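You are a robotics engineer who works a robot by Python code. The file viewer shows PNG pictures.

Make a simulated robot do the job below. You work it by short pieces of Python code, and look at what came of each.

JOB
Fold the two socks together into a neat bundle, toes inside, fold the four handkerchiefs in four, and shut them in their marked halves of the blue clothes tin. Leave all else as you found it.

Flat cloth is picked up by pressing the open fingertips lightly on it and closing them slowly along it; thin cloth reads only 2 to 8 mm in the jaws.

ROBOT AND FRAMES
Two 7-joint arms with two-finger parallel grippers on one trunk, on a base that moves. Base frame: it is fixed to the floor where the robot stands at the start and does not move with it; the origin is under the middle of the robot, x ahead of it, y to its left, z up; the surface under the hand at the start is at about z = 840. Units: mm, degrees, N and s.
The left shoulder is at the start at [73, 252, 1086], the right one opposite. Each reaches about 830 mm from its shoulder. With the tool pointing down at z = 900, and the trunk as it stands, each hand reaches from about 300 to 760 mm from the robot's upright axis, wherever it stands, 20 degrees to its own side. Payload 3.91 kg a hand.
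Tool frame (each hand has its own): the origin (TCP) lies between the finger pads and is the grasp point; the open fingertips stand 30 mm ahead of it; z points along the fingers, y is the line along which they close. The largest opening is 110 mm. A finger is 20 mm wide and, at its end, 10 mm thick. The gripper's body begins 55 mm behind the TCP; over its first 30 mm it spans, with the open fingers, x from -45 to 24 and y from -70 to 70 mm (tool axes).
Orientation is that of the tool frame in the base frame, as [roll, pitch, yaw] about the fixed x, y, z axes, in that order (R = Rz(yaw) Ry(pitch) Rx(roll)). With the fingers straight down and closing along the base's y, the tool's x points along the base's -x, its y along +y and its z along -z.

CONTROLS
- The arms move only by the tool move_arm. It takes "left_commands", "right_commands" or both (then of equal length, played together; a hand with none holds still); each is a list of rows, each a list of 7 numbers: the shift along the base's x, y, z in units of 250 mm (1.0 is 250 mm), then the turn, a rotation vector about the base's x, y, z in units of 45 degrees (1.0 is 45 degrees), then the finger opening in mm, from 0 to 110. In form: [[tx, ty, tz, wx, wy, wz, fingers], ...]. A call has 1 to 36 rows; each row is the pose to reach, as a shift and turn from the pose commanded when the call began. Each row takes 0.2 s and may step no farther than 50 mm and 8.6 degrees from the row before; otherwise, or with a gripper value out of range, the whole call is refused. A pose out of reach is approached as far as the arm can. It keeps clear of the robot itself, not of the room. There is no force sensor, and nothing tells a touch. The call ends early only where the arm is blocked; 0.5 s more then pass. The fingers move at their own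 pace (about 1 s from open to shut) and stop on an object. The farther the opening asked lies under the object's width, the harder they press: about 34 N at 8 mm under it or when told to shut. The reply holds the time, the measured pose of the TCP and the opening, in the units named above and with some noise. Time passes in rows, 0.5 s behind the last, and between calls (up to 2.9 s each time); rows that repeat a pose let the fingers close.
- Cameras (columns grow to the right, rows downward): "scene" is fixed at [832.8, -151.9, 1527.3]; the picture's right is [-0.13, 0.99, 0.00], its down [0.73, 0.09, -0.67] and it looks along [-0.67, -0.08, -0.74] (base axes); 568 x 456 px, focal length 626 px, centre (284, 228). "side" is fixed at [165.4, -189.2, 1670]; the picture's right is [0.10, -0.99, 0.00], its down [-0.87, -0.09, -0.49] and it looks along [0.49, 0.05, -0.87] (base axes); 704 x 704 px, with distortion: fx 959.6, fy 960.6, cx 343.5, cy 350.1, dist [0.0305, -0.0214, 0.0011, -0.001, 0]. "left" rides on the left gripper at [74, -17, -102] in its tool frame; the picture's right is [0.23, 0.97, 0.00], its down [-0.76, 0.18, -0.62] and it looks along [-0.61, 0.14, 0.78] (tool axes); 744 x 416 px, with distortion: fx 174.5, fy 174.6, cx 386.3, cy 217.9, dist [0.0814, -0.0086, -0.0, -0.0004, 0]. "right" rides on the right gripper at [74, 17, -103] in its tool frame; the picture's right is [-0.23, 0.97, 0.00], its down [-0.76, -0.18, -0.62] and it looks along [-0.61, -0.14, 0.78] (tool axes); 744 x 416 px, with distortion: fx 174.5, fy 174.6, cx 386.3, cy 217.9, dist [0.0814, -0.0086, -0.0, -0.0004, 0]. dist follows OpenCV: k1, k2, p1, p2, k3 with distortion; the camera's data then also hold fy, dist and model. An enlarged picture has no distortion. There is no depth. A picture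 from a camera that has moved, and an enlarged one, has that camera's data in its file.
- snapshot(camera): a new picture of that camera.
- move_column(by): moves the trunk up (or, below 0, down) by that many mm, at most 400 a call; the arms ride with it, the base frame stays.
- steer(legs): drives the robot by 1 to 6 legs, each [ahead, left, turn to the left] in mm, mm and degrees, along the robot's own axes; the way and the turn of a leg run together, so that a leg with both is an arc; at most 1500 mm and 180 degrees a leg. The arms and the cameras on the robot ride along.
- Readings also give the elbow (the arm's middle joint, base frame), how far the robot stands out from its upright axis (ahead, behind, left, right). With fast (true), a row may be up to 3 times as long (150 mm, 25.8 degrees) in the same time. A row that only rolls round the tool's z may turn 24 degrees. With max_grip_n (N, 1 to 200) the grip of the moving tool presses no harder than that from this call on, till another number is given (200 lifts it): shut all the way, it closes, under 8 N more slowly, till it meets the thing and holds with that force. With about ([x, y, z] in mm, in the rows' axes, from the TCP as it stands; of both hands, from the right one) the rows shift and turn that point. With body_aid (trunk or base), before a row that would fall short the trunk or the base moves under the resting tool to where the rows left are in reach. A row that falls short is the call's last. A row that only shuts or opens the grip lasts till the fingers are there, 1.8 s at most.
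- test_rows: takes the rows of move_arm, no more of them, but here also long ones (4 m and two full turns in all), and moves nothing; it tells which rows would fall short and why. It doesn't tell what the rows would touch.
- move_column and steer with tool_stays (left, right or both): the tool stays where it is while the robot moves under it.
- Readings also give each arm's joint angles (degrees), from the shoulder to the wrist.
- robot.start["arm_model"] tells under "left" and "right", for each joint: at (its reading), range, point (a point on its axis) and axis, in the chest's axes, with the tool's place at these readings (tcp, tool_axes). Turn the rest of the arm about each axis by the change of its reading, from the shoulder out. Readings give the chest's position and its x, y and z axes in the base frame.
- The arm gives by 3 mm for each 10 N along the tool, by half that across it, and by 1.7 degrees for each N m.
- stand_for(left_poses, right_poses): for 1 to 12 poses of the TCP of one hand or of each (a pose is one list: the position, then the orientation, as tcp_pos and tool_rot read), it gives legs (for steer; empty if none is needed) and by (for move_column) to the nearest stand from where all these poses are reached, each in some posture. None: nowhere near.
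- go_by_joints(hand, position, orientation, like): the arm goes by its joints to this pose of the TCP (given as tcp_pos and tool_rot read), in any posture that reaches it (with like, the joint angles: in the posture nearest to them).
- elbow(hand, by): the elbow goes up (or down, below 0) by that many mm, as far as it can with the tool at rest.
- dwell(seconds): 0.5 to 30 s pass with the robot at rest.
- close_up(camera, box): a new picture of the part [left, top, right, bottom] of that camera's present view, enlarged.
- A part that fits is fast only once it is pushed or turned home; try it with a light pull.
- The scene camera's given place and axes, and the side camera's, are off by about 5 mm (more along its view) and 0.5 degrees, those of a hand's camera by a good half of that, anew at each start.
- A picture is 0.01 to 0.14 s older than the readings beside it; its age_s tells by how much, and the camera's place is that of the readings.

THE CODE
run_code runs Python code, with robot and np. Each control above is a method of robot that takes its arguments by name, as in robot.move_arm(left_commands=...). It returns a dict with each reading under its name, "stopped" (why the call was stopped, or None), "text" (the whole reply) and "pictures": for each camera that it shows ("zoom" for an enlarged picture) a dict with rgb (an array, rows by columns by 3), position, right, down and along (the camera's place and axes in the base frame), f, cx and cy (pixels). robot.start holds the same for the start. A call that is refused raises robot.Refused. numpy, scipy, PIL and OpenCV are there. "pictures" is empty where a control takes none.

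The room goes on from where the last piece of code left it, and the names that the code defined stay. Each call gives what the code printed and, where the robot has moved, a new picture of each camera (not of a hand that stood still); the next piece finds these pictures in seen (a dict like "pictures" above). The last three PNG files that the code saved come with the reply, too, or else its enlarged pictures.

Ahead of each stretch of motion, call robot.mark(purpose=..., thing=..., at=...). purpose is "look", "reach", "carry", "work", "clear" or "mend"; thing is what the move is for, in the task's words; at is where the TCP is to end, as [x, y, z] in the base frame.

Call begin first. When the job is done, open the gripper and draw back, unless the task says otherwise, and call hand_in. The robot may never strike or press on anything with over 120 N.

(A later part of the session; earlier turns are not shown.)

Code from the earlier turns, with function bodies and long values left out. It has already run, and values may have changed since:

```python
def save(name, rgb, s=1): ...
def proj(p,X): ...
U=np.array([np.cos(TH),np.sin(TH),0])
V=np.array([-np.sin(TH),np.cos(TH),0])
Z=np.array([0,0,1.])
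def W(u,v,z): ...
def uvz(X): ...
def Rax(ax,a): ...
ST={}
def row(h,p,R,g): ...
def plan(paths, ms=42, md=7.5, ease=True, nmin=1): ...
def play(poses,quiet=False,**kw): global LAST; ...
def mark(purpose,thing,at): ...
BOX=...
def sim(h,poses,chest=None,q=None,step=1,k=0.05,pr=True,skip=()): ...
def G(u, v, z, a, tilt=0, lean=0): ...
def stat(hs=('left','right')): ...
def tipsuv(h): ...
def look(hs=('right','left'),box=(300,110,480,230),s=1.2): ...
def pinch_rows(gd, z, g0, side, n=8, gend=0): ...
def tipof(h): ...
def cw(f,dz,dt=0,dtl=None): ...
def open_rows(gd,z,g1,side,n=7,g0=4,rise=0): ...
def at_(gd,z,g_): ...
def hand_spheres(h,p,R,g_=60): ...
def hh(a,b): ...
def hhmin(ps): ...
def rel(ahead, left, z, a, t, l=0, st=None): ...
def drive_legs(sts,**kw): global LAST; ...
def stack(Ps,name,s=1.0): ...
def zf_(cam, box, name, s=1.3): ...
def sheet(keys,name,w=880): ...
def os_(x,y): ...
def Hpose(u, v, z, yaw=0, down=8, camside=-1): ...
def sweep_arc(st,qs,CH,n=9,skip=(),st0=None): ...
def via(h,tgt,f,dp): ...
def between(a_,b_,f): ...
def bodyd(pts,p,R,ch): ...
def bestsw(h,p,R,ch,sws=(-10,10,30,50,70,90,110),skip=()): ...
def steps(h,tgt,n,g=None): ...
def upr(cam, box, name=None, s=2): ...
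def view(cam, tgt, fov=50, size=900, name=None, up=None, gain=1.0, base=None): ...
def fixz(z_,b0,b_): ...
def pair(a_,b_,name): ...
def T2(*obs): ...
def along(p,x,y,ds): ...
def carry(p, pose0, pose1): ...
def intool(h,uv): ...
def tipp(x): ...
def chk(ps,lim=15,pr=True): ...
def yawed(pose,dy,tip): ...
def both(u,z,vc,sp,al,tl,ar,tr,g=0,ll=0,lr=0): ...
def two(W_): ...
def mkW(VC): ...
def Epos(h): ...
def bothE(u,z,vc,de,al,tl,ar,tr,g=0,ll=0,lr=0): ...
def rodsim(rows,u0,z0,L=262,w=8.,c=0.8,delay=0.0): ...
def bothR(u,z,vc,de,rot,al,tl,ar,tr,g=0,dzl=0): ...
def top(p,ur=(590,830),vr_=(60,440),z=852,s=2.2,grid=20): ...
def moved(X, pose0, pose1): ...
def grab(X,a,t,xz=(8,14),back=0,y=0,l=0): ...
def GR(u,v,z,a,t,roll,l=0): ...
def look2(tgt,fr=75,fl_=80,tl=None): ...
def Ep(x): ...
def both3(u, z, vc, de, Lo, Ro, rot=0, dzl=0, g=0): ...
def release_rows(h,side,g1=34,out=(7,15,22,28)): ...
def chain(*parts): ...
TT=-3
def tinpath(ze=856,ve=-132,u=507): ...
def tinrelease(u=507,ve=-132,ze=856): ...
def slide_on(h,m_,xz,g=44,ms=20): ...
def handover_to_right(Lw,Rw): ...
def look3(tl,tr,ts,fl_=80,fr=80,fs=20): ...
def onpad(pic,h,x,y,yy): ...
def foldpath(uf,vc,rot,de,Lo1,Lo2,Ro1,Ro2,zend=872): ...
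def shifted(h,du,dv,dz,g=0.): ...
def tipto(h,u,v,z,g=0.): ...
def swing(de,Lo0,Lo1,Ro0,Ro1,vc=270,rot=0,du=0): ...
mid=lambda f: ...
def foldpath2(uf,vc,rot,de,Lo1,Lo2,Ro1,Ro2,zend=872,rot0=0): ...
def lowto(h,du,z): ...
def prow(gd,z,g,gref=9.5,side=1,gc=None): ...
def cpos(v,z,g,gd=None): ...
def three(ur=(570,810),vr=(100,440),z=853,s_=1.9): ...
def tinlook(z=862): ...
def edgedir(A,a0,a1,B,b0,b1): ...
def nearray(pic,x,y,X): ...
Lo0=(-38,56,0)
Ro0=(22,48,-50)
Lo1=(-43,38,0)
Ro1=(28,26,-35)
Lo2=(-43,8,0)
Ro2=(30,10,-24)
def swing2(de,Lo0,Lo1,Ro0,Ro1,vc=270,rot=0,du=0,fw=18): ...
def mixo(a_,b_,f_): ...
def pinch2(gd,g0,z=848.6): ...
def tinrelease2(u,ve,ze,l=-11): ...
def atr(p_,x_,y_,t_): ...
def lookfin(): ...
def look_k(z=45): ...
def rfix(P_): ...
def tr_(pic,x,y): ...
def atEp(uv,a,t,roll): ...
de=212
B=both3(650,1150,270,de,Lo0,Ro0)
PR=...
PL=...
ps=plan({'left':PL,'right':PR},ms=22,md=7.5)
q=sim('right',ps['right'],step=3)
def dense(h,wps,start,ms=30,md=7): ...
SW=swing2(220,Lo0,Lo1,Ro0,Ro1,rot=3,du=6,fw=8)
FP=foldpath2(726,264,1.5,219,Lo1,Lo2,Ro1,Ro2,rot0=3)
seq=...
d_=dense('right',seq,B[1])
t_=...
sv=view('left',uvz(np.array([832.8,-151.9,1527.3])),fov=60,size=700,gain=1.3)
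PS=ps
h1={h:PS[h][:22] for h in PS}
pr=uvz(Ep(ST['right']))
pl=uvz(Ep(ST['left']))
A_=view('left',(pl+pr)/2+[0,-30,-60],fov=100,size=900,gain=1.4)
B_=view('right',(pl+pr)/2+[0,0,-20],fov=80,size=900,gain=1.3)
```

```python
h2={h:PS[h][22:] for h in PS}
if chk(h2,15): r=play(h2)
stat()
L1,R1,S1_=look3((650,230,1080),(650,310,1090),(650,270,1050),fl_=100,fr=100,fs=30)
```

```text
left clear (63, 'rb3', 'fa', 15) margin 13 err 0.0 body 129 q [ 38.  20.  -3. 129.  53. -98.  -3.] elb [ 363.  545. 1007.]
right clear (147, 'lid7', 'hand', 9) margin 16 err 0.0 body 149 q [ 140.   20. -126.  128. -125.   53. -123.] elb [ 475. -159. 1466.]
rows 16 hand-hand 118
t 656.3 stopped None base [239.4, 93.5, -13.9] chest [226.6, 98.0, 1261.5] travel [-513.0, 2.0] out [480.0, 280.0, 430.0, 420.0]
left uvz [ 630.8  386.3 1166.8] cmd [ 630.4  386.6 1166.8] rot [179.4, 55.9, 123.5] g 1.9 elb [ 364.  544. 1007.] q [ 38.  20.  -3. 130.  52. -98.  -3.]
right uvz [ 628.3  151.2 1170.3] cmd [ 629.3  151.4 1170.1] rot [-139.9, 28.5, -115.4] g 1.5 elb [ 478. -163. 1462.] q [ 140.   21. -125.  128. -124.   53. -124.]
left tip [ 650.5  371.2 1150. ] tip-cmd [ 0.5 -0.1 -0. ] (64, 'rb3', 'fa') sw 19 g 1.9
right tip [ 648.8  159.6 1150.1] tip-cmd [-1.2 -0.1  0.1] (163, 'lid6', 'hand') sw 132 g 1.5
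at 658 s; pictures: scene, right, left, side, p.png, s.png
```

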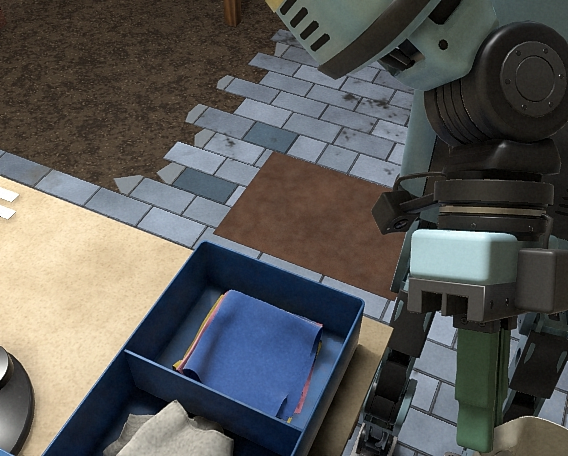

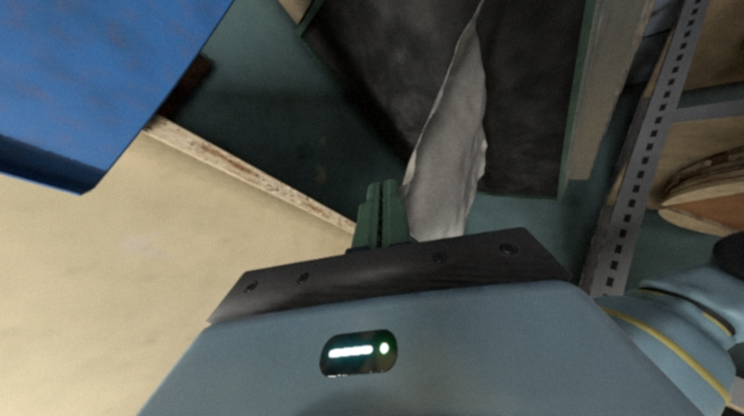

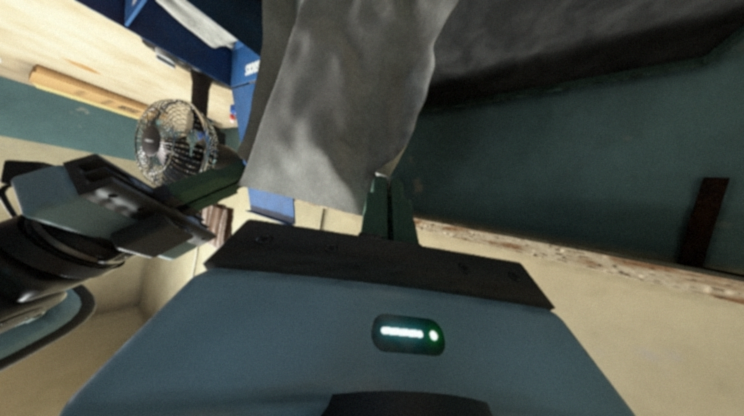

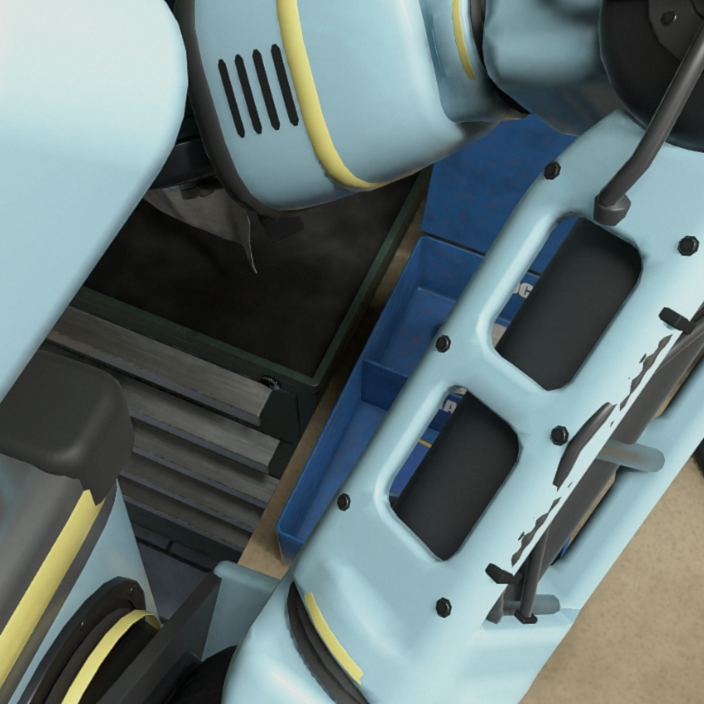

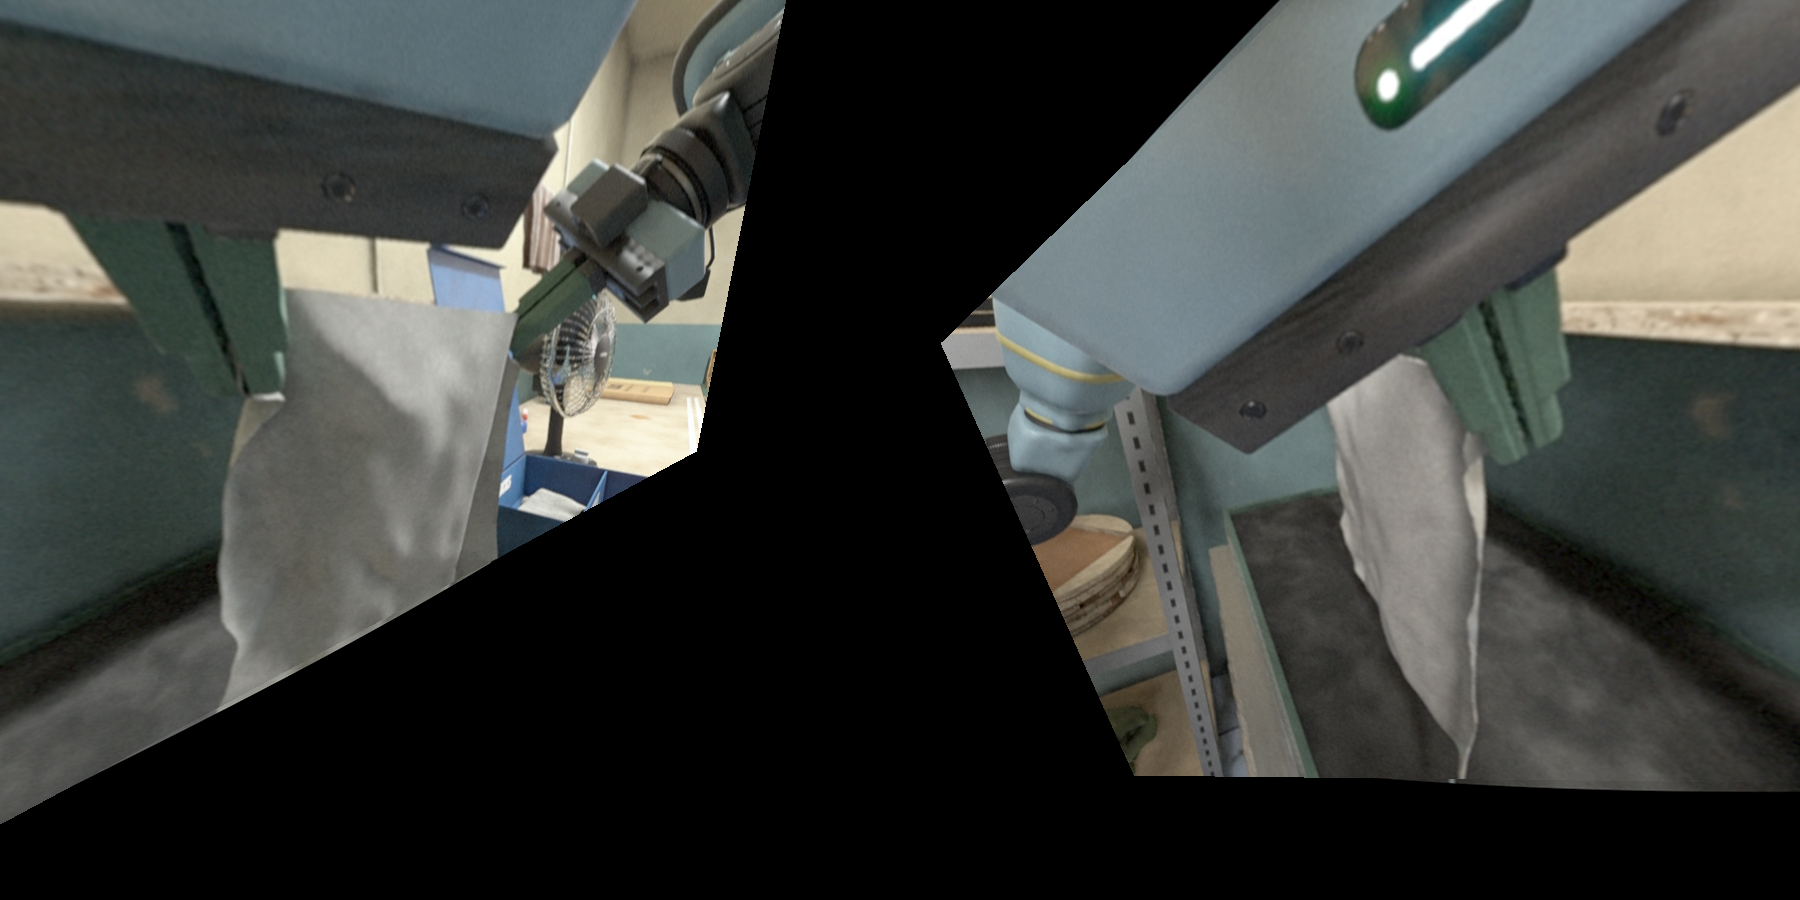

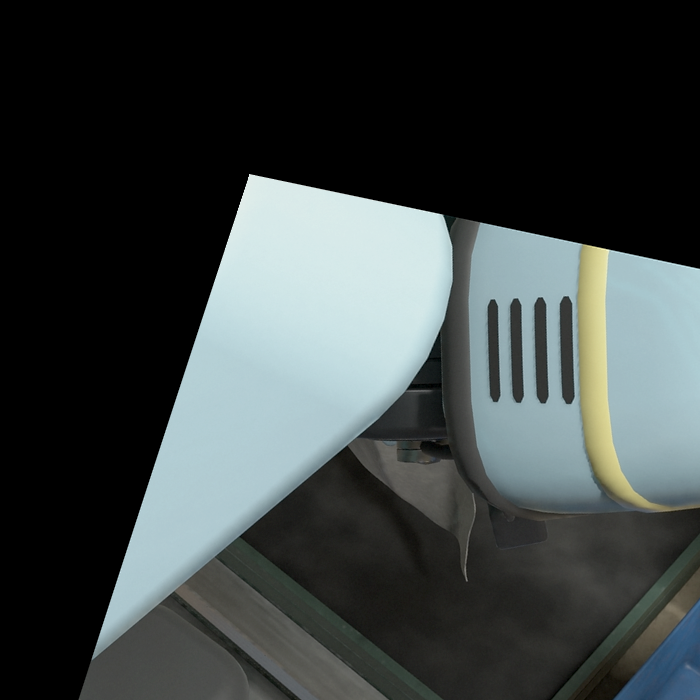

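```python
A_=view('left',(640,250,1150),fov=45,size=900,gain=1.3); C_=view('scene',(650,200,1150),fov=16,size=900,gain=1.2)
pair(A_,C_,'a.png')
el=Ep(ST['left']); er=Ep(ST['right'])
print([proj(A_,(el+(er-el)*f)[None])[0].round(0) for f in (0,.25,.5,.75,1)])
print([proj(C_,(el+(er-el)*f)[None])[0].round(0) for f in (0,.25,.5,.75,1)])
S_=robot.snapshot(camera='side')['pictures']['side']; 
X,e=T2((S_,257,274),(R1,566,778)); print('low right corner',X,e)
```

```text
[array([-131.,  359.]), array([197., 368.]), array([389., 373.]), array([516., 376.]), array([606., 379.])]
[array([-799.,  421.]), array([-450.,  462.]), array([-84., 505.]), array([297., 550.]), array([696., 597.])]
low right corner [747.4 227.9 735.6] [6.7, 6.7]
at 658 s; pictures: a.png
```

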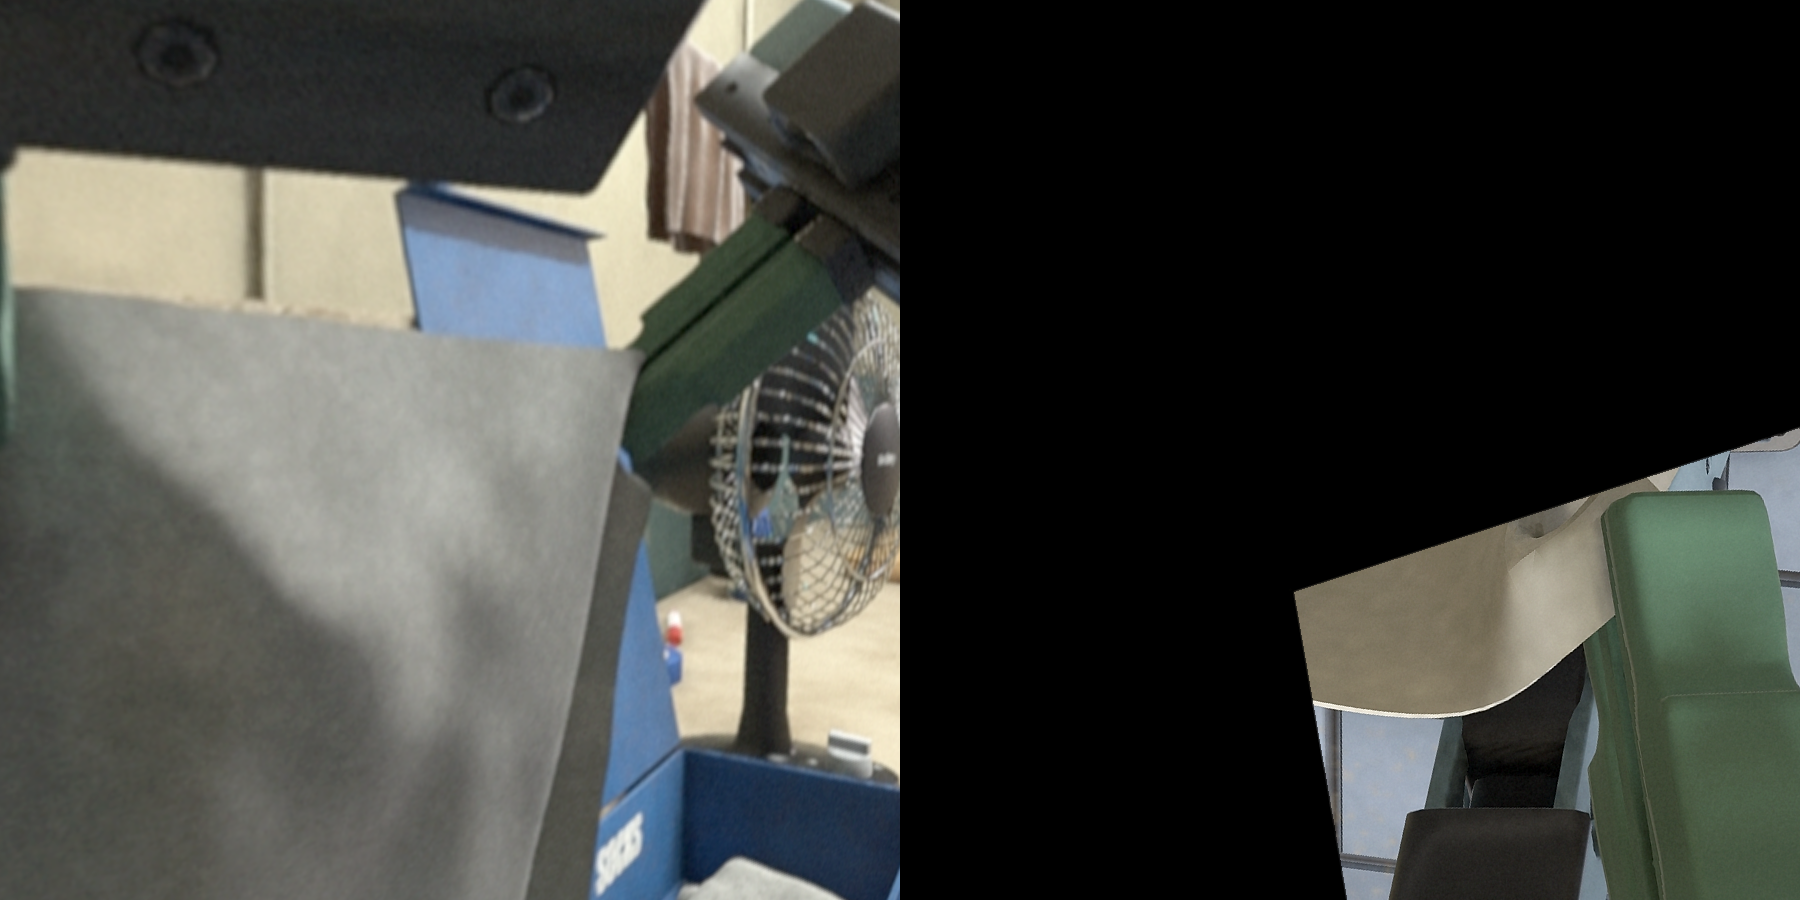

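```python
for px in [(712,615),(680,640),(650,665),(600,700),(760,480),(725,497)]: print(px,onpad(C_,'right',*px,0))
pr,Rr,_=ST['right']
d=Rr.inv().apply(Ep(ST['left'])-Ep(ST['right'])); print('to left',(d/np.linalg.norm(d)).round(2),'down',Rr.inv().apply([0,0,-1]).round(2))
for x in [[-10,0,30],[-10,-10,30],[10,-10,30],[-10,0,10],[-10,-10,10]]: print(x,proj(C_,(pr+Rr.apply(x))[None])[0].round(0),proj(A_,(pr+Rr.apply(x))[None])[0].round(0))
pl,Rl,_=ST['left']; d=Rl.inv().apply(Ep(ST['right'])-Ep(ST['left'])); print('to right',(d/np.linalg.norm(d)).round(2),'down',Rl.inv().apply([0,0,-1]).round(2))
D_=view('right',uvz(pr+Rr.apply([-25,15,25])),fov=50,size=900,gain=1.4); E_=view('left',uvz(pl+Rl.apply([-5,-15,35])),fov=55,size=900,gain=1.5); pair(E_,D_,'a.png')
```

```text
(712, 615) [-8.3  0.  11.5]
(680, 640) [-13.2   0.    8.3]
(650, 665) [-17.8   0.    5.2]
(600, 700) [-25.2   0.    0.9]
(760, 480) [ 1.6  0.  29.8]
(725, 497) [-3.8  0.  27.6]
to left [-0.9  0.4  0.3] down [0.5 0.6 0.7]
[-10, 0, 30] [678. 481.] [563. 416.]
[-10, -10, 30] [704. 453.] [547. 396.]
[10, -10, 30] [848. 450.] [578. 427.]
[-10, 0, 10] [701. 627.] [616. 369.]
[-10, -10, 10] [728. 602.] [599. 350.]
to right [-0.3 -0.8  0.5] down [0.8 0.  0.6]
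at 658 s; pictures: a.png
```

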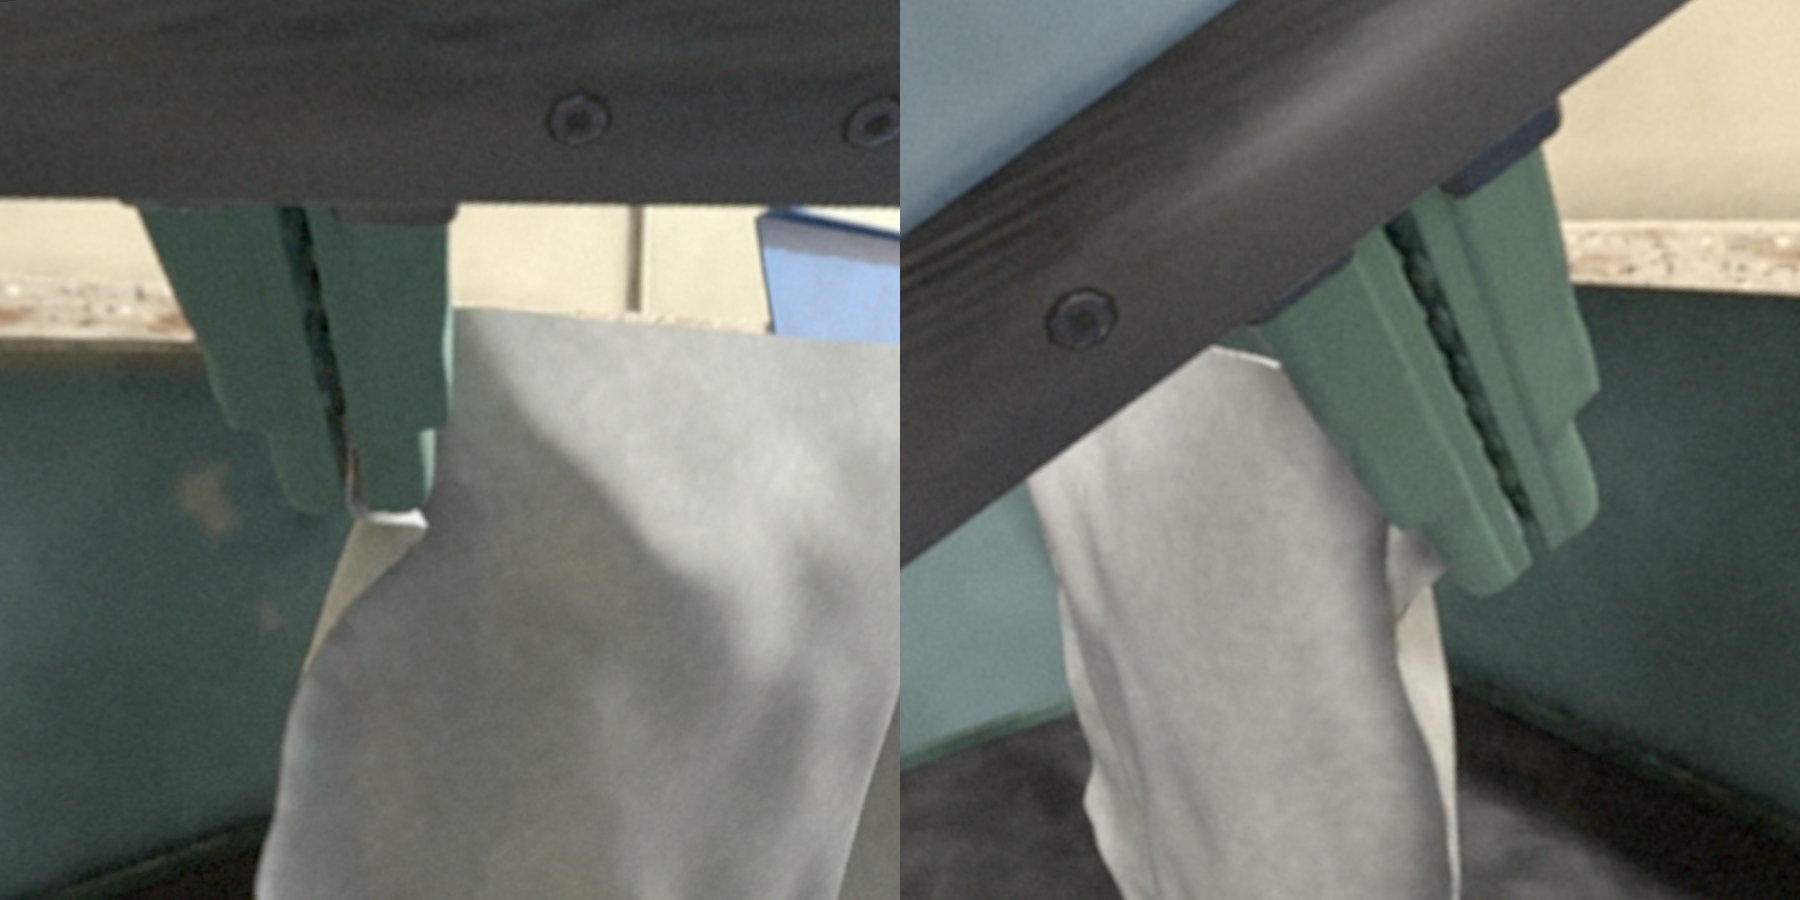

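```python
def GR(u,v,z,a,t,roll,l=0,dy=0):
    R=G(u,v,z,a,t,l)[1]*Rax([0,0,1],roll)*Rax([0,1,0],dy); return W(u,v,z)-R.as_matrix()[:,2]*30,R
Rw0=(22,48,-50,0,26); Rw1=(28,30,-38,0,22); Rw2=(30,12,-26,0,14)
for o in (Rw0,Rw1,Rw2,Ro0,Ro1,Ro2):
    R=GR(0,0,0,*o)[1]; zz=R.as_matrix()[:,2]; print(o,'to left',R.inv().apply(V).round(2),'z dir',np.round([zz@U,zz@V,zz@Z],2))
de=218
B=both3(650,1150,270,de,Lo0,Rw0)
ps=plan({'left':[B[0]],'right':[B[1]]},ms=20,md=6)
print([round(float(np.linalg.norm(Ep(a)-Ep(b)))) for a,b in zip(ps['left'],ps['right'])])
ok=chk(ps,15)
q=sim('right',ps['right'],step=0)
SW=swing2(de,Lo0,Lo1,Rw0,Rw1,rot=3,du=6,fw=8); FP=foldpath2(726,264,1.5,de-1,Lo1,Lo2,Rw1,Rw2,rot0=3)
d_=dense('right',[k[1] for k in SW+FP],B[1]); q2=sim('right',d_,q=q,step=3)
print([hh(k[0][:2],k[1][:2]) for k in SW+FP])
```

```text
(22, 48, -50, 0, 26) to left [-0.9  0.4 -0.1] z dir [ 0.6 -0.1 -0.8]
(28, 30, -38, 0, 22) to left [-0.9  0.5 -0.1] z dir [ 0.3 -0.1 -0.9]
(30, 12, -26, 0, 14) to left [-0.8  0.6 -0.1] z dir [ 0.  -0.1 -1. ]
(22, 48, -50) to left [-0.9  0.4  0.3] z dir [ 0.7  0.3 -0.7]
(28, 26, -35) to left [-0.8  0.5  0.2] z dir [ 0.4  0.2 -0.9]
(30, 10, -24) to left [-0.8  0.6  0.1] z dir [ 0.1  0.1 -1. ]
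[213, 214, 215, 216, 217, 218]
left clear (58, 'rb3', 'fa', 4) margin 15 err 0.0 body 228 q [ 38.  22.  -3. 129.  54. -97.  -3.] elb [ 361.  552. 1009.]
right clear (164, 'lid6', 'hand', 0) margin 17 err 0.0 body 142 q [ 143.    6. -124.  112.  -89.   66. -141.] elb [ 468.  -80. 1487.]
rows 6 hand-hand 148
right worst (164, 'lid6', 'hand', 0) margin 17 err 0.0 body 142
[ 649.  154. 1171.] e 0.0 mg 22 body 149 (159, 'wshelf', 'hand') q [ 142.    6. -125.  110.  -89.   65. -143.] elb [ 474.  -80. 1480.]
[ 734.  154. 1153.] e 0.0 mg 15 body 175 (73, 'wshelf', 'hand') q [ 133.    6. -128.   92.  -90.   62. -157.] elb [ 505.  -74. 1439.]
[ 734.  153. 1100.] e 0.0 mg 16 body 192 (50, 'wshelf', 'hand') q [ 127.    5. -129.   92.  -92.   59. -156.] elb [ 522.  -71. 1409.]
[ 668.  153. 1043.] e 0.0 mg 16 body 197 (112, 'wshelf', 'hand') q [ 125.    5. -131.  103.  -98.   58. -142.] elb [ 527.  -69. 1397.]
[603. 153. 983.] e 0.0 mg 15 body 206 (145, 'lid2', 'hand') q [ 120.    3. -132.  111. -104.   58. -130.] elb [ 538.  -56. 1368.]
[535. 153. 928.] e 0.0 mg 14 body 180 (118, 'tin', 'hand') q [ 112.   -0. -133.  116. -110.   59. -120.] elb [ 547.  -38. 1325.]
[601. 152. 970.] e 0.0 mg 18 body 222 (132, 'lid2', 'hand') q [ 116.    6. -129.  106.  -94.   58. -140.] elb [ 546.  -72. 1346.]
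[685. 150. 958.] e 0.0 mg 9 body 235 (82, 'lid2', 'hand') q [ 108.    6. -126.   83.  -82.   61. -163.] elb [ 554.  -74. 1303.]
[728. 149. 902.] e 7.1 mg 0 body 242 (43, 'lid4', 'fa') q [  91.    5. -113.   62.  -90.   70. -172.] elb [ 553.  -65. 1211.]
right worst (35, 'wshelf', 'hand', 5) margin 0 err 7.1 body 149
[149, 150, 153, 154, 152, 152, 147, 139, 129, 114, 108]
at 658 s; pictures: none, as the robot has not moved
```

```python
mark('work','white handkerchief, pull the top edge straight',B[1][0])
if chk(ps,15,False): r=play(ps)
stat()
A_=view('left',(640,240,1090),fov=75,size=900,gain=1.3); D_=view('right',(650,260,1060),fov=85,size=900,gain=1.4); pair(A_,D_,'a.png')
C_=view('scene',(650,200,1150),fov=16,size=700,gain=1.2); save('b.png',C_['rgb'])
```

```text
t 659.9 stopped None base [239.4, 93.5, -13.9] chest [226.7, 98.2, 1261.1] travel [-513.0, 2.0] out [480.0, 280.0, 430.0, 340.0]
left uvz [ 630.6  389.5 1167. ] cmd [ 630.4  389.6 1166.8] rot [179.4, 55.9, 123.5] g 1.9 elb [ 363.  546. 1006.] q [ 38.  20.  -2. 130.  52. -98.  -3.]
right uvz [ 631.8  153.8 1174.3] cmd [ 632.9  153.8 1174.3] rot [-145.2, 7.7, -131.9] g 1.5 elb [ 468.  -82. 1486.] q [ 143.    7. -124.  112.  -89.   66. -141.]
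left tip [ 650.3  374.4 1150.2] tip-cmd [0.3 0.1 0.2] (61, 'rb3', 'fa') sw 19 g 1.9
right tip [ 648.8  150.  1149.9] tip-cmd [-1.2  0.1 -0.1] (175, 'lid7', 'hand') sw 141 g 1.5
at 660 s; pictures: scene, right, side, a.png, b.png
```

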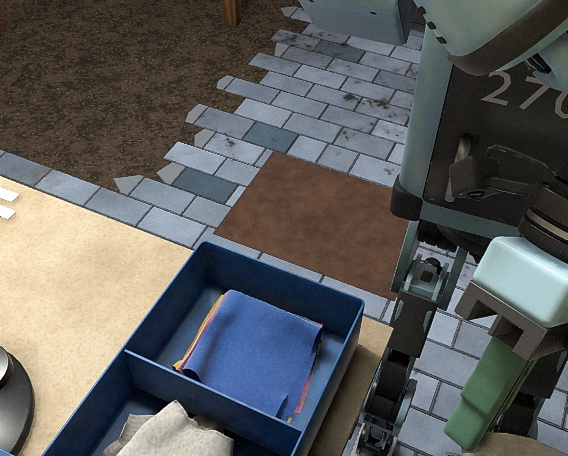

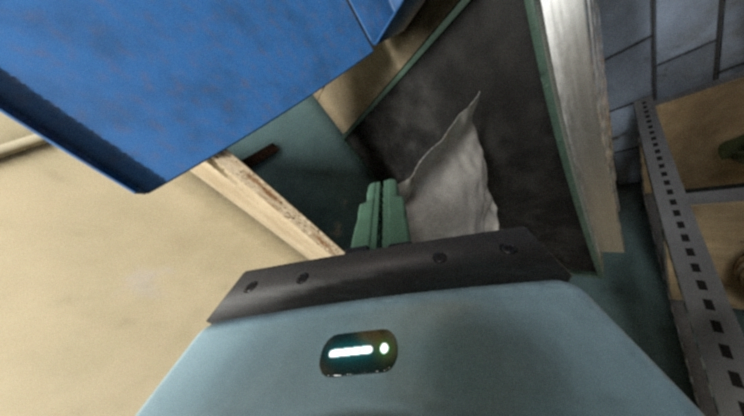

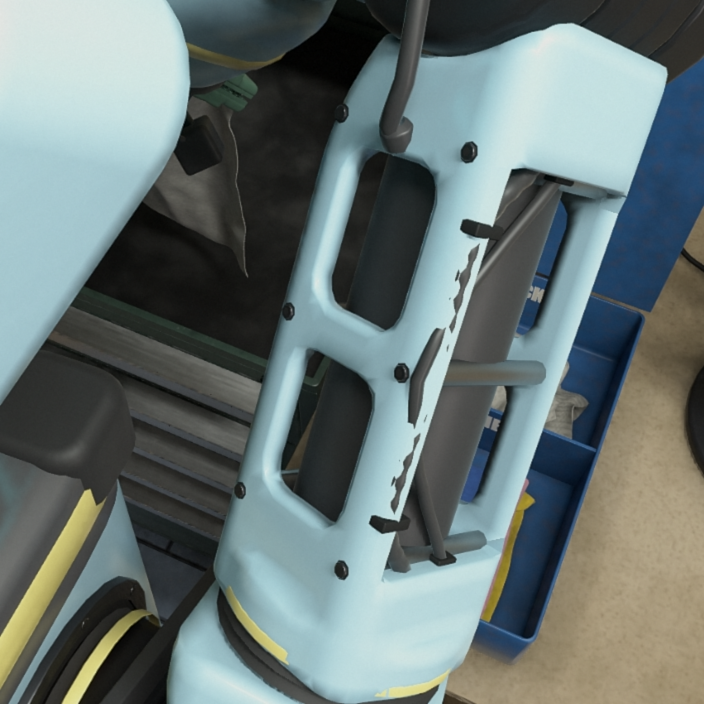

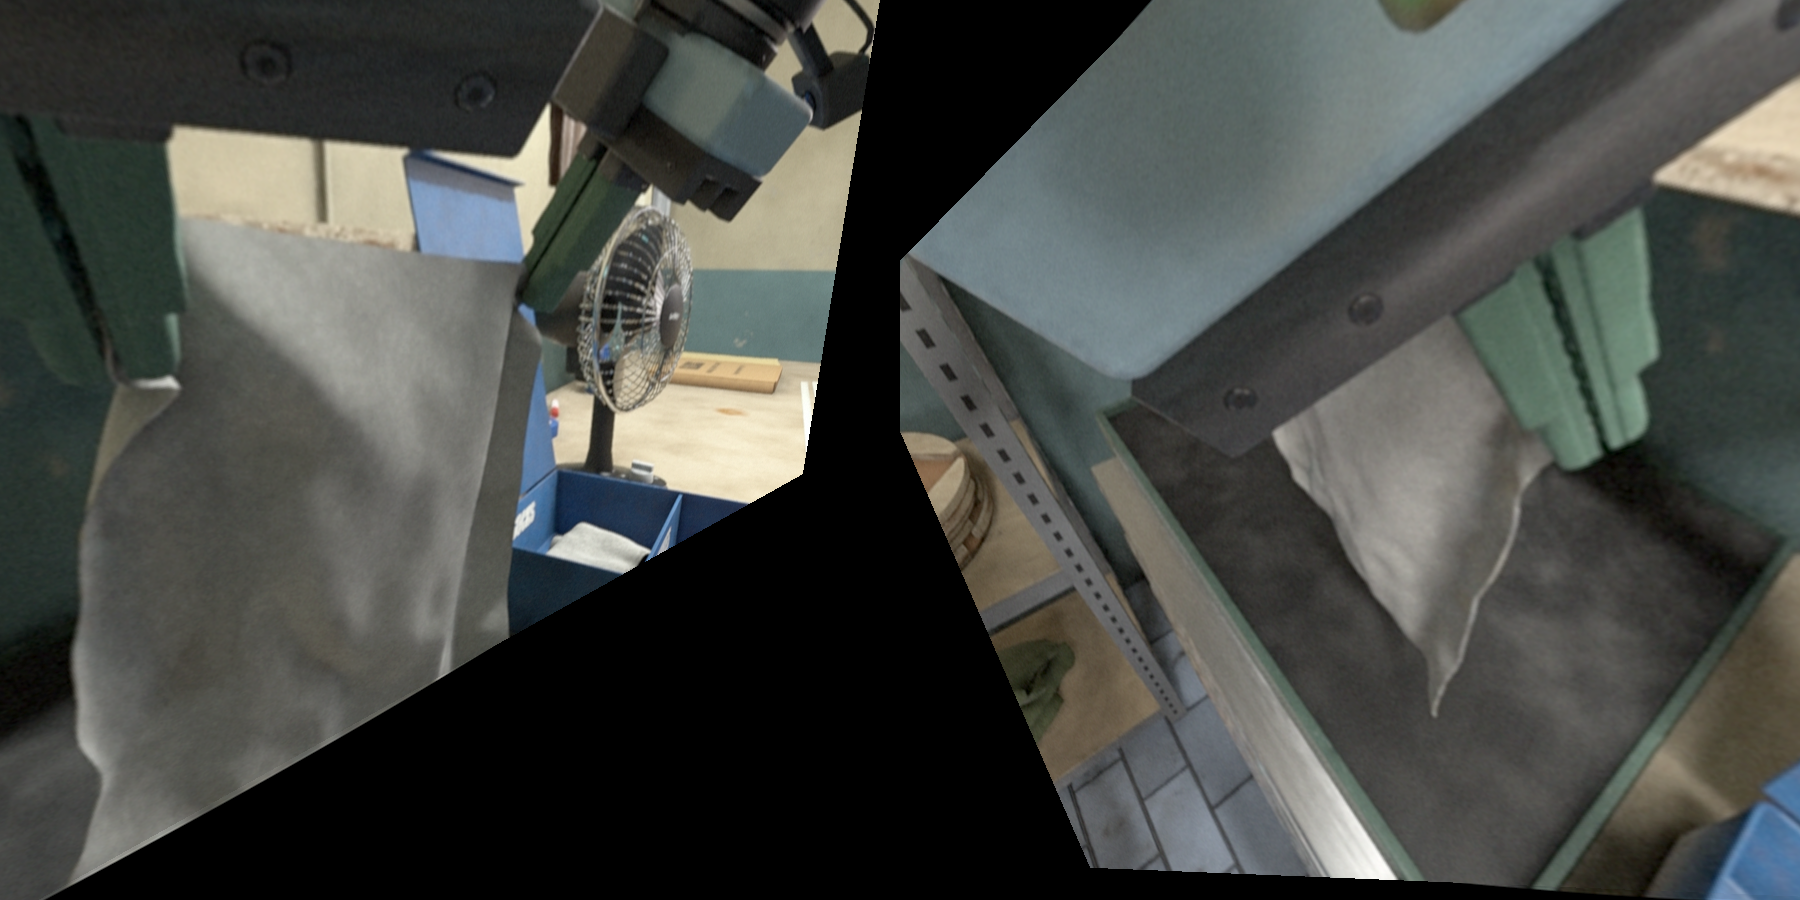

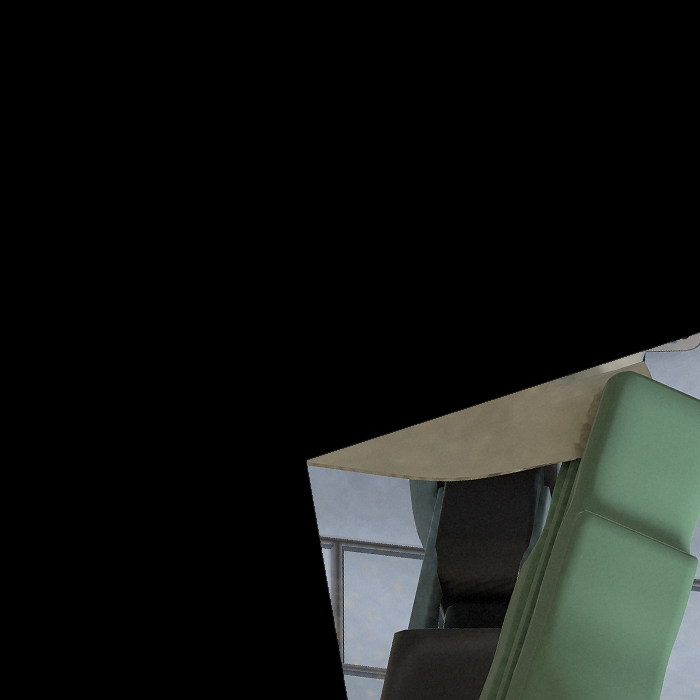

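```python
de=221
Rw1=(26,28,-35,0,16); Rw2=(26,10,-20,0,2)
B=both3(655,1150,270,de,Lo0,Rw0)
SW=swing2(de,Lo0,Lo1,Rw0,Rw1,rot=3,du=6,fw=8)
ps=plan(two(SW),ms=25,ease=False)
print([round(float(np.linalg.norm(Ep(a)-Ep(b)))) for a,b in zip(ps['left'],ps['right'])])
print([tipp(x).round(0).tolist() for x in ps['right']])
ok=chk(ps,15)
q=sim('right',ps['right'],step=0)
FP=foldpath2(726,264,1.5,de-1,Lo1,Lo2,Rw1,Rw2,rot0=3)
d_=dense('right',[k[1] for k in FP],SW[-1][1]); q2=sim('right',d_,q=q,step=3)
```

```text
[219, 219, 220, 220, 221, 221, 221, 221, 221, 221, 221, 221, 221, 221, 221, 221, 221, 221, 221]
[[674.0, 150.0, 1145.0], [697.0, 149.0, 1140.0], [721.0, 149.0, 1135.0], [745.0, 149.0, 1129.0], [769.0, 149.0, 1124.0], [776.0, 149.0, 1109.0], [765.0, 149.0, 1088.0], [747.0, 149.0, 1073.0], [729.0, 149.0, 1057.0], [710.0, 149.0, 1041.0], [692.0, 149.0, 1025.0], [674.0, 150.0, 1009.0], [656.0, 150.0, 993.0], [638.0, 150.0, 977.0], [620.0, 150.0, 961.0], [602.0, 150.0, 944.0], [582.0, 150.0, 928.0], [563.0, 150.0, 913.0], [542.0, 151.0, 898.0]]
left clear (47, 'wshelf', 'hand', 5) margin 11 err 0.0 body 178 q [ -2.  26.  -8. 133.  39. -80. -17.] elb [155. 559. 958.]
right clear (38, 'wshelf', 'hand', 6) margin 11 err 0.0 body 152 q [ 111.    4. -132.  118. -115.   58. -114.] elb [ 551.  -60. 1318.]
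rows 19 hand-hand 149
right worst (38, 'wshelf', 'hand', 6) margin 11 err 0.0 body 152
[543. 151. 938.] e 0.0 mg 16 body 185 (117, 'tin', 'hand') q [ 112.    5. -131.  118. -112.   57. -117.] elb [ 550.  -68. 1326.]
[611. 150. 972.] e 0.0 mg 19 body 229 (116, 'lid2', 'hand') q [ 115.   11. -128.  108.  -98.   54. -135.] elb [ 547.  -99. 1341.]
[686. 147. 954.] e 0.0 mg 21 body 247 (64, 'lid2', 'hand') q [ 108.   11. -126.   88.  -87.   53. -151.] elb [ 554. -103. 1302.]
[725. 146. 902.] e 0.0 mg 12 body 249 (43, 'lid4', 'fa') q [  99.    9. -125.   72.  -84.   52. -160.] elb [ 558.  -87. 1249.]
right worst (43, 'lid4', 'fa', 9) margin 12 err 0.0 body 185
at 660 s; pictures: none, as the robot has not moved
```

```python
mark('work','white handkerchief, lay it flat on the cabinet top',SW[-1][1][0])
if chk(ps,15,False): r=play(ps,fast=True)
stat()
three((500,830),(80,440),852,1.8)
```

```text
t 664.3 stopped None base [239.4, 93.5, -13.9] chest [227.0, 98.2, 1260.8] travel [-513.0, 2.0] out [400.0, 280.0, 460.0, 330.0]
left uvz [516.3 390.9 922.4] cmd [516.1 390.9 921.6] rot [179.9, 38.3, 121.7] g 1.9 elb [154. 557. 957.] q [ -2.  26.  -7. 134.  39. -80. -17.]
right uvz [533.  151.1 926.3] cmd [533.3 151.1 926.6] rot [-164.4, 7.2, -135.4] g 1.5 elb [ 552.  -59. 1319.] q [ 111.    4. -132.  118. -115.   57. -114.]
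left tip [530.6 379.  898.9] tip-cmd [ 0.3 -0.   0.9] (82, 'rb3', 'ua') sw 31 g 1.9
right tip [541.8 150.7 897.6] tip-cmd [-0.5  0.1 -0.4] (107, 'tin', 'hand') sw 127 g 1.5
at 664 s; pictures: scene, right, left, side, t.png
```

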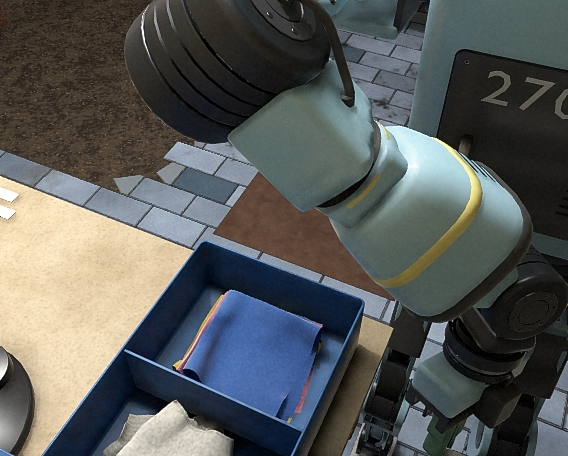

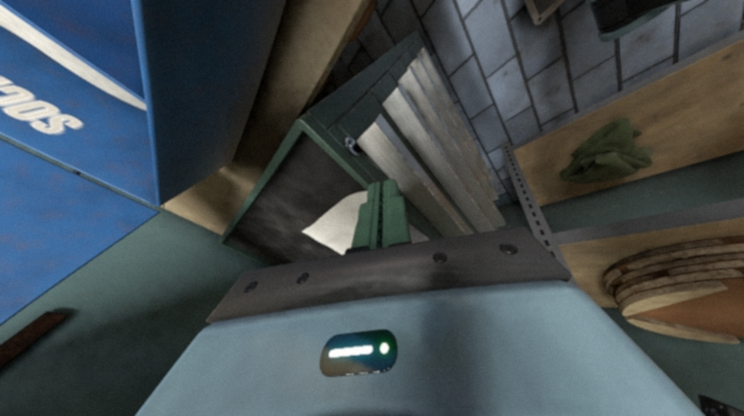

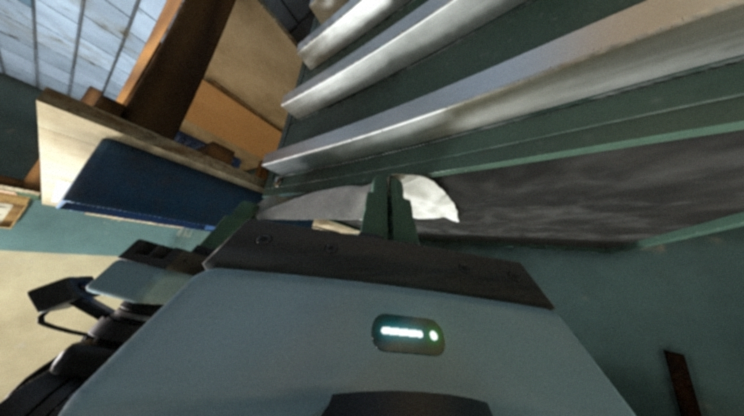

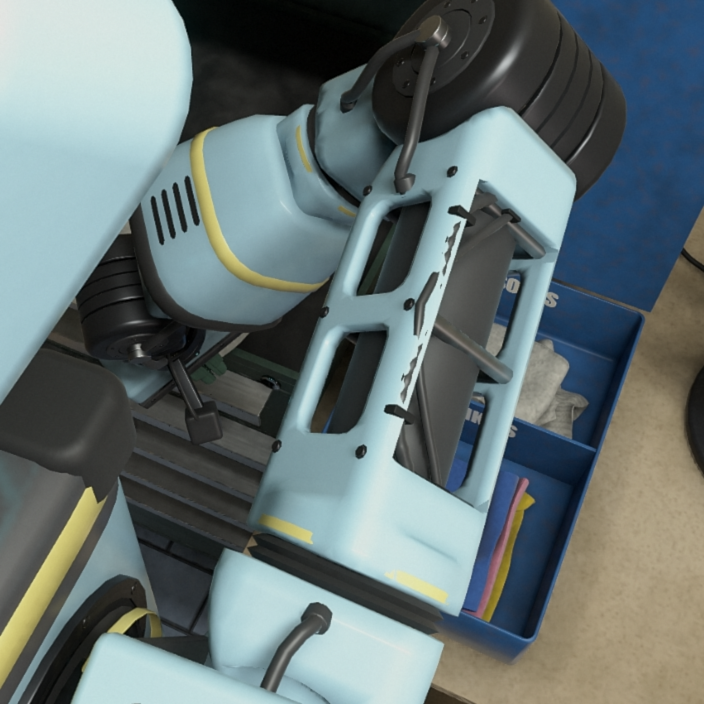

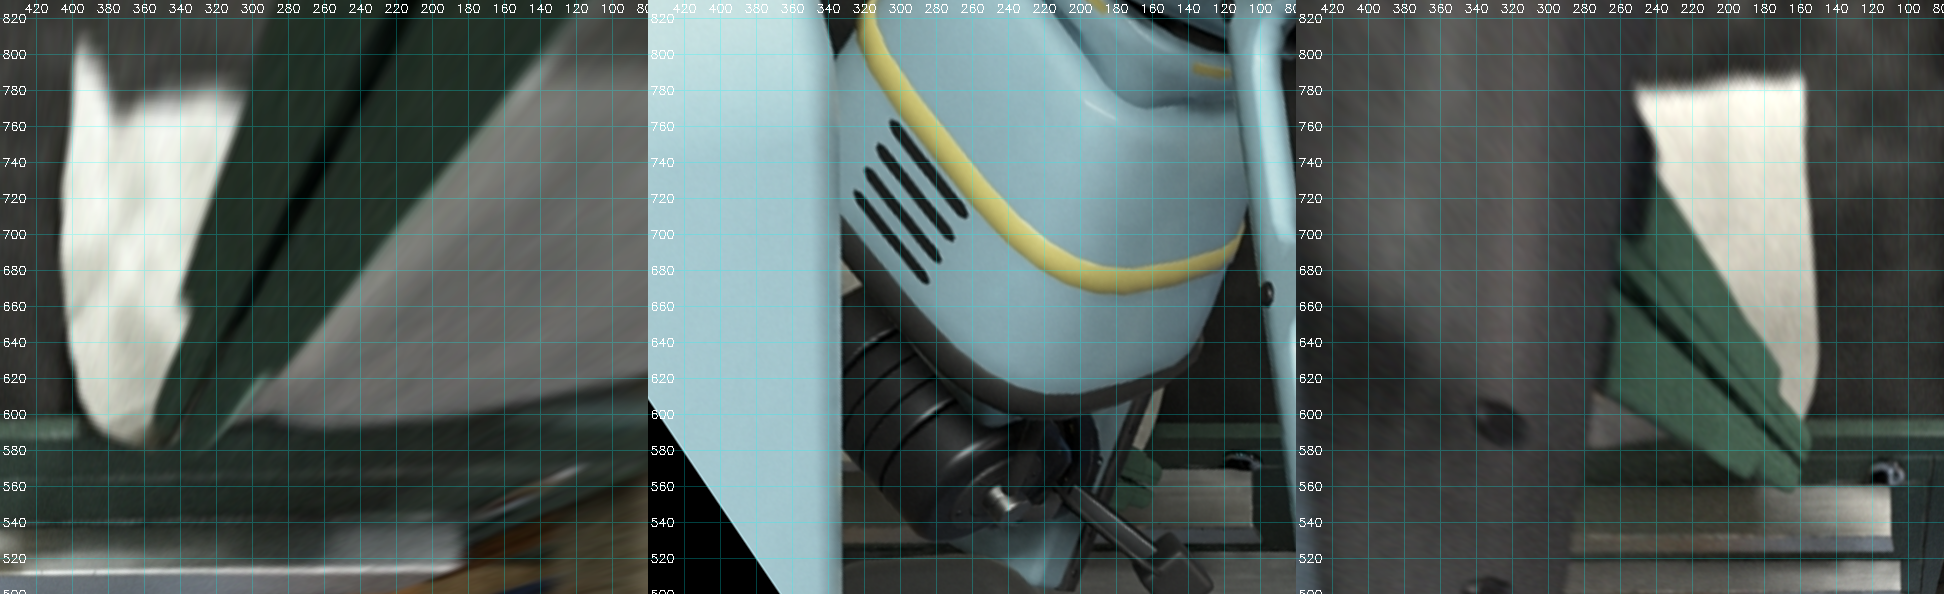

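```python
A_=view('left',(720,375,855),fov=30,size=900,gain=1.2); D_=view('right',(720,185,852),fov=45,size=900,gain=1.2); pair(A_,D_,'a.png')
for X in [(770,395,852),(770,395,860),(790,158,852),(700,400,852)]: print(X,proj(A_,W(*X)[None])[0].round(0),proj(D_,W(*X)[None])[0].round(0))
print(uvz(A_['position']),uvz(D_['position']))
```

```text
(770, 395, 852) [307. 402.] [-24. 306.]
(770, 395, 860) [306. 368.] [-28. 287.]
(790, 158, 852) [1163.  319.] [588. 367.]
(700, 400, 852) [346. 508.] [-177.  379.]
[412.2 455.8 958.9] [ 453.    96.6 1009.8]
at 664 s; pictures: a.png
```

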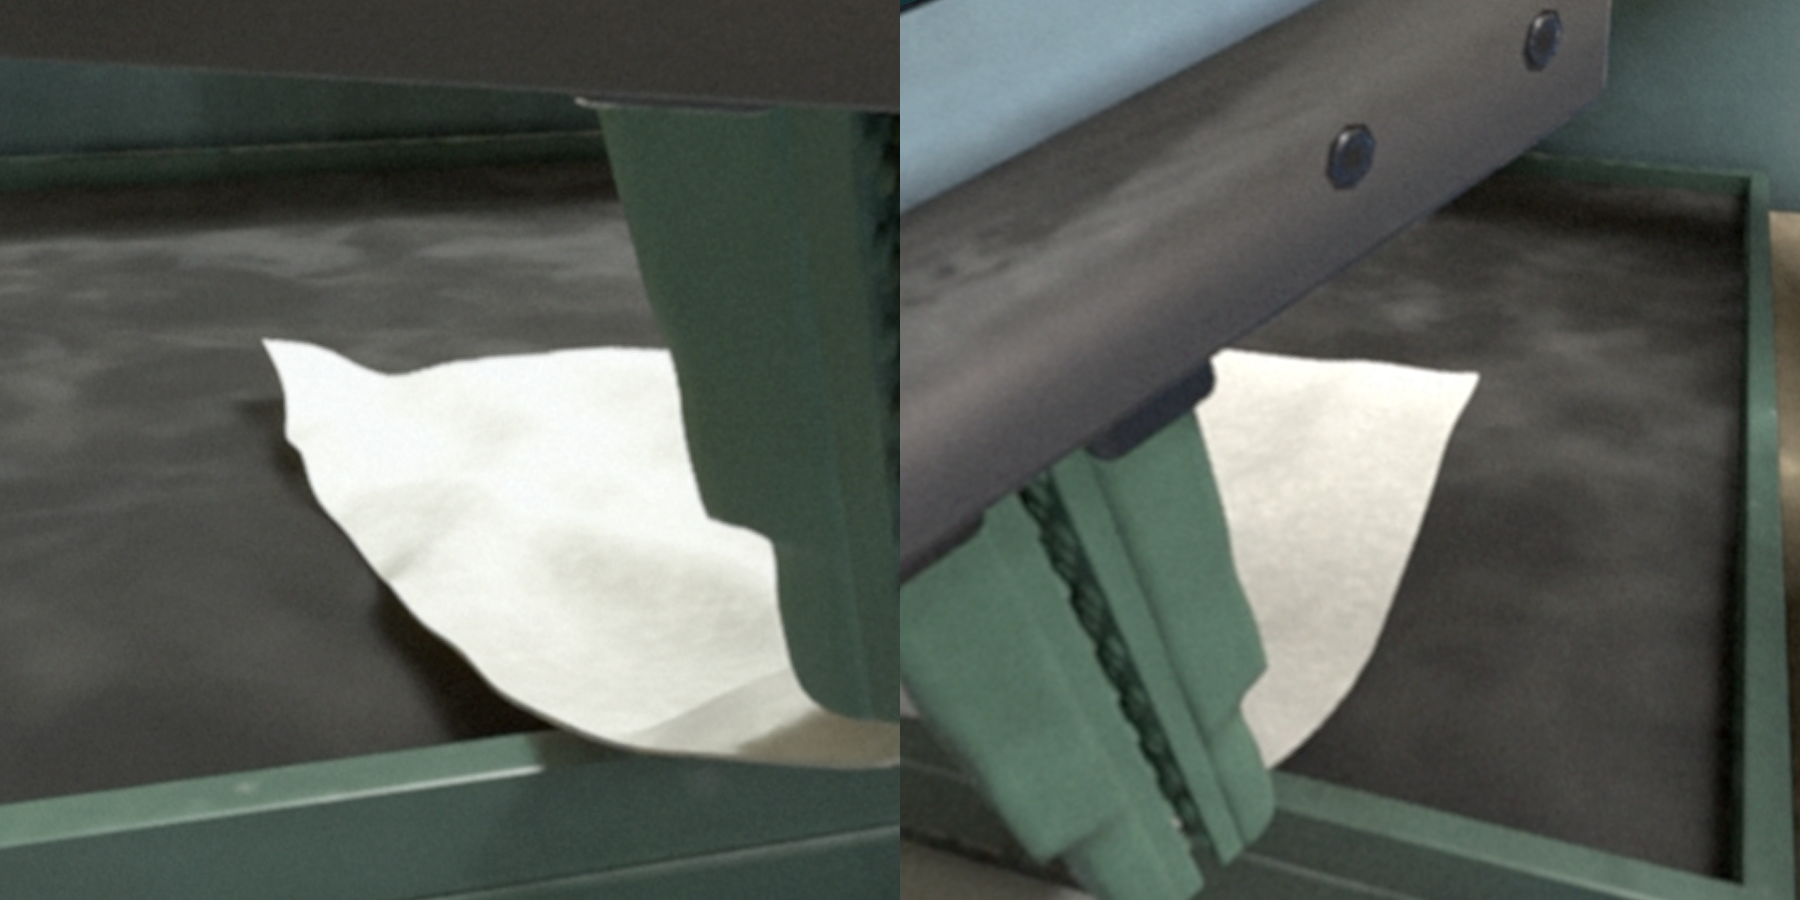

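```python
Rw2=(24,10,-18,0,0)
FP=foldpath2(733,276,4,de-1,Lo1,Lo2,Rw1,Rw2,rot0=3)
ps=plan(two(FP),ms=24)
ok=chk(ps,15)
print(tipp(FP[-1][0]),tipp(FP[-1][1]))
mark('work','white handkerchief, first fold',FP[-1][1][0])
if ok:
    r=play(ps); stat(); three((600,830),(110,450),853,1.9)
```

```text
left clear (68, 'wshelf', 'fa', 11) margin 11 err 0.0 body 178 q [ 49.  15. -32.  76.  35. -98. -17.] elb [ 415.  508. 1033.]
right clear (41, 'lid4', 'fa', 11) margin 12 err 0.0 body 185 q [  98.    7. -124.   69.  -83.   50. -160.] elb [ 557.  -78. 1243.]
rows 12 hand-hand 126
[725. 391. 876.] [741.1 160.8 872. ]
t 667.3 stopped None base [239.4, 93.5, -13.9] chest [227.1, 98.1, 1260.8] travel [-513.0, 2.0] out [590.0, 280.0, 390.0, 350.0]
left uvz [722.6 393.4 906.8] cmd [721.7 393.6 905.7] rot [179.8, 8.0, 122.6] g 1.9 elb [ 414.  502. 1030.] q [ 48.  14. -29.  76.  33. -99. -18.]
right uvz [736.2 158.2 901.8] cmd [736.5 158.3 901.5] rot [-177.1, 9.5, -151.9] g 1.5 elb [ 558.  -78. 1244.] q [  98.    7. -125.   69.  -83.   50. -160.]
left tip [725.9 390.8 877.1] tip-cmd [ 0.9 -0.1  1.1] (67, 'wshelf', 'fa') sw 30 g 1.9
right tip [740.7 160.7 872.2] tip-cmd [-0.3 -0.1  0.2] (40, 'lid4', 'fa') sw 120 g 1.5
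at 667 s; pictures: scene, right, left, side, t.png
```

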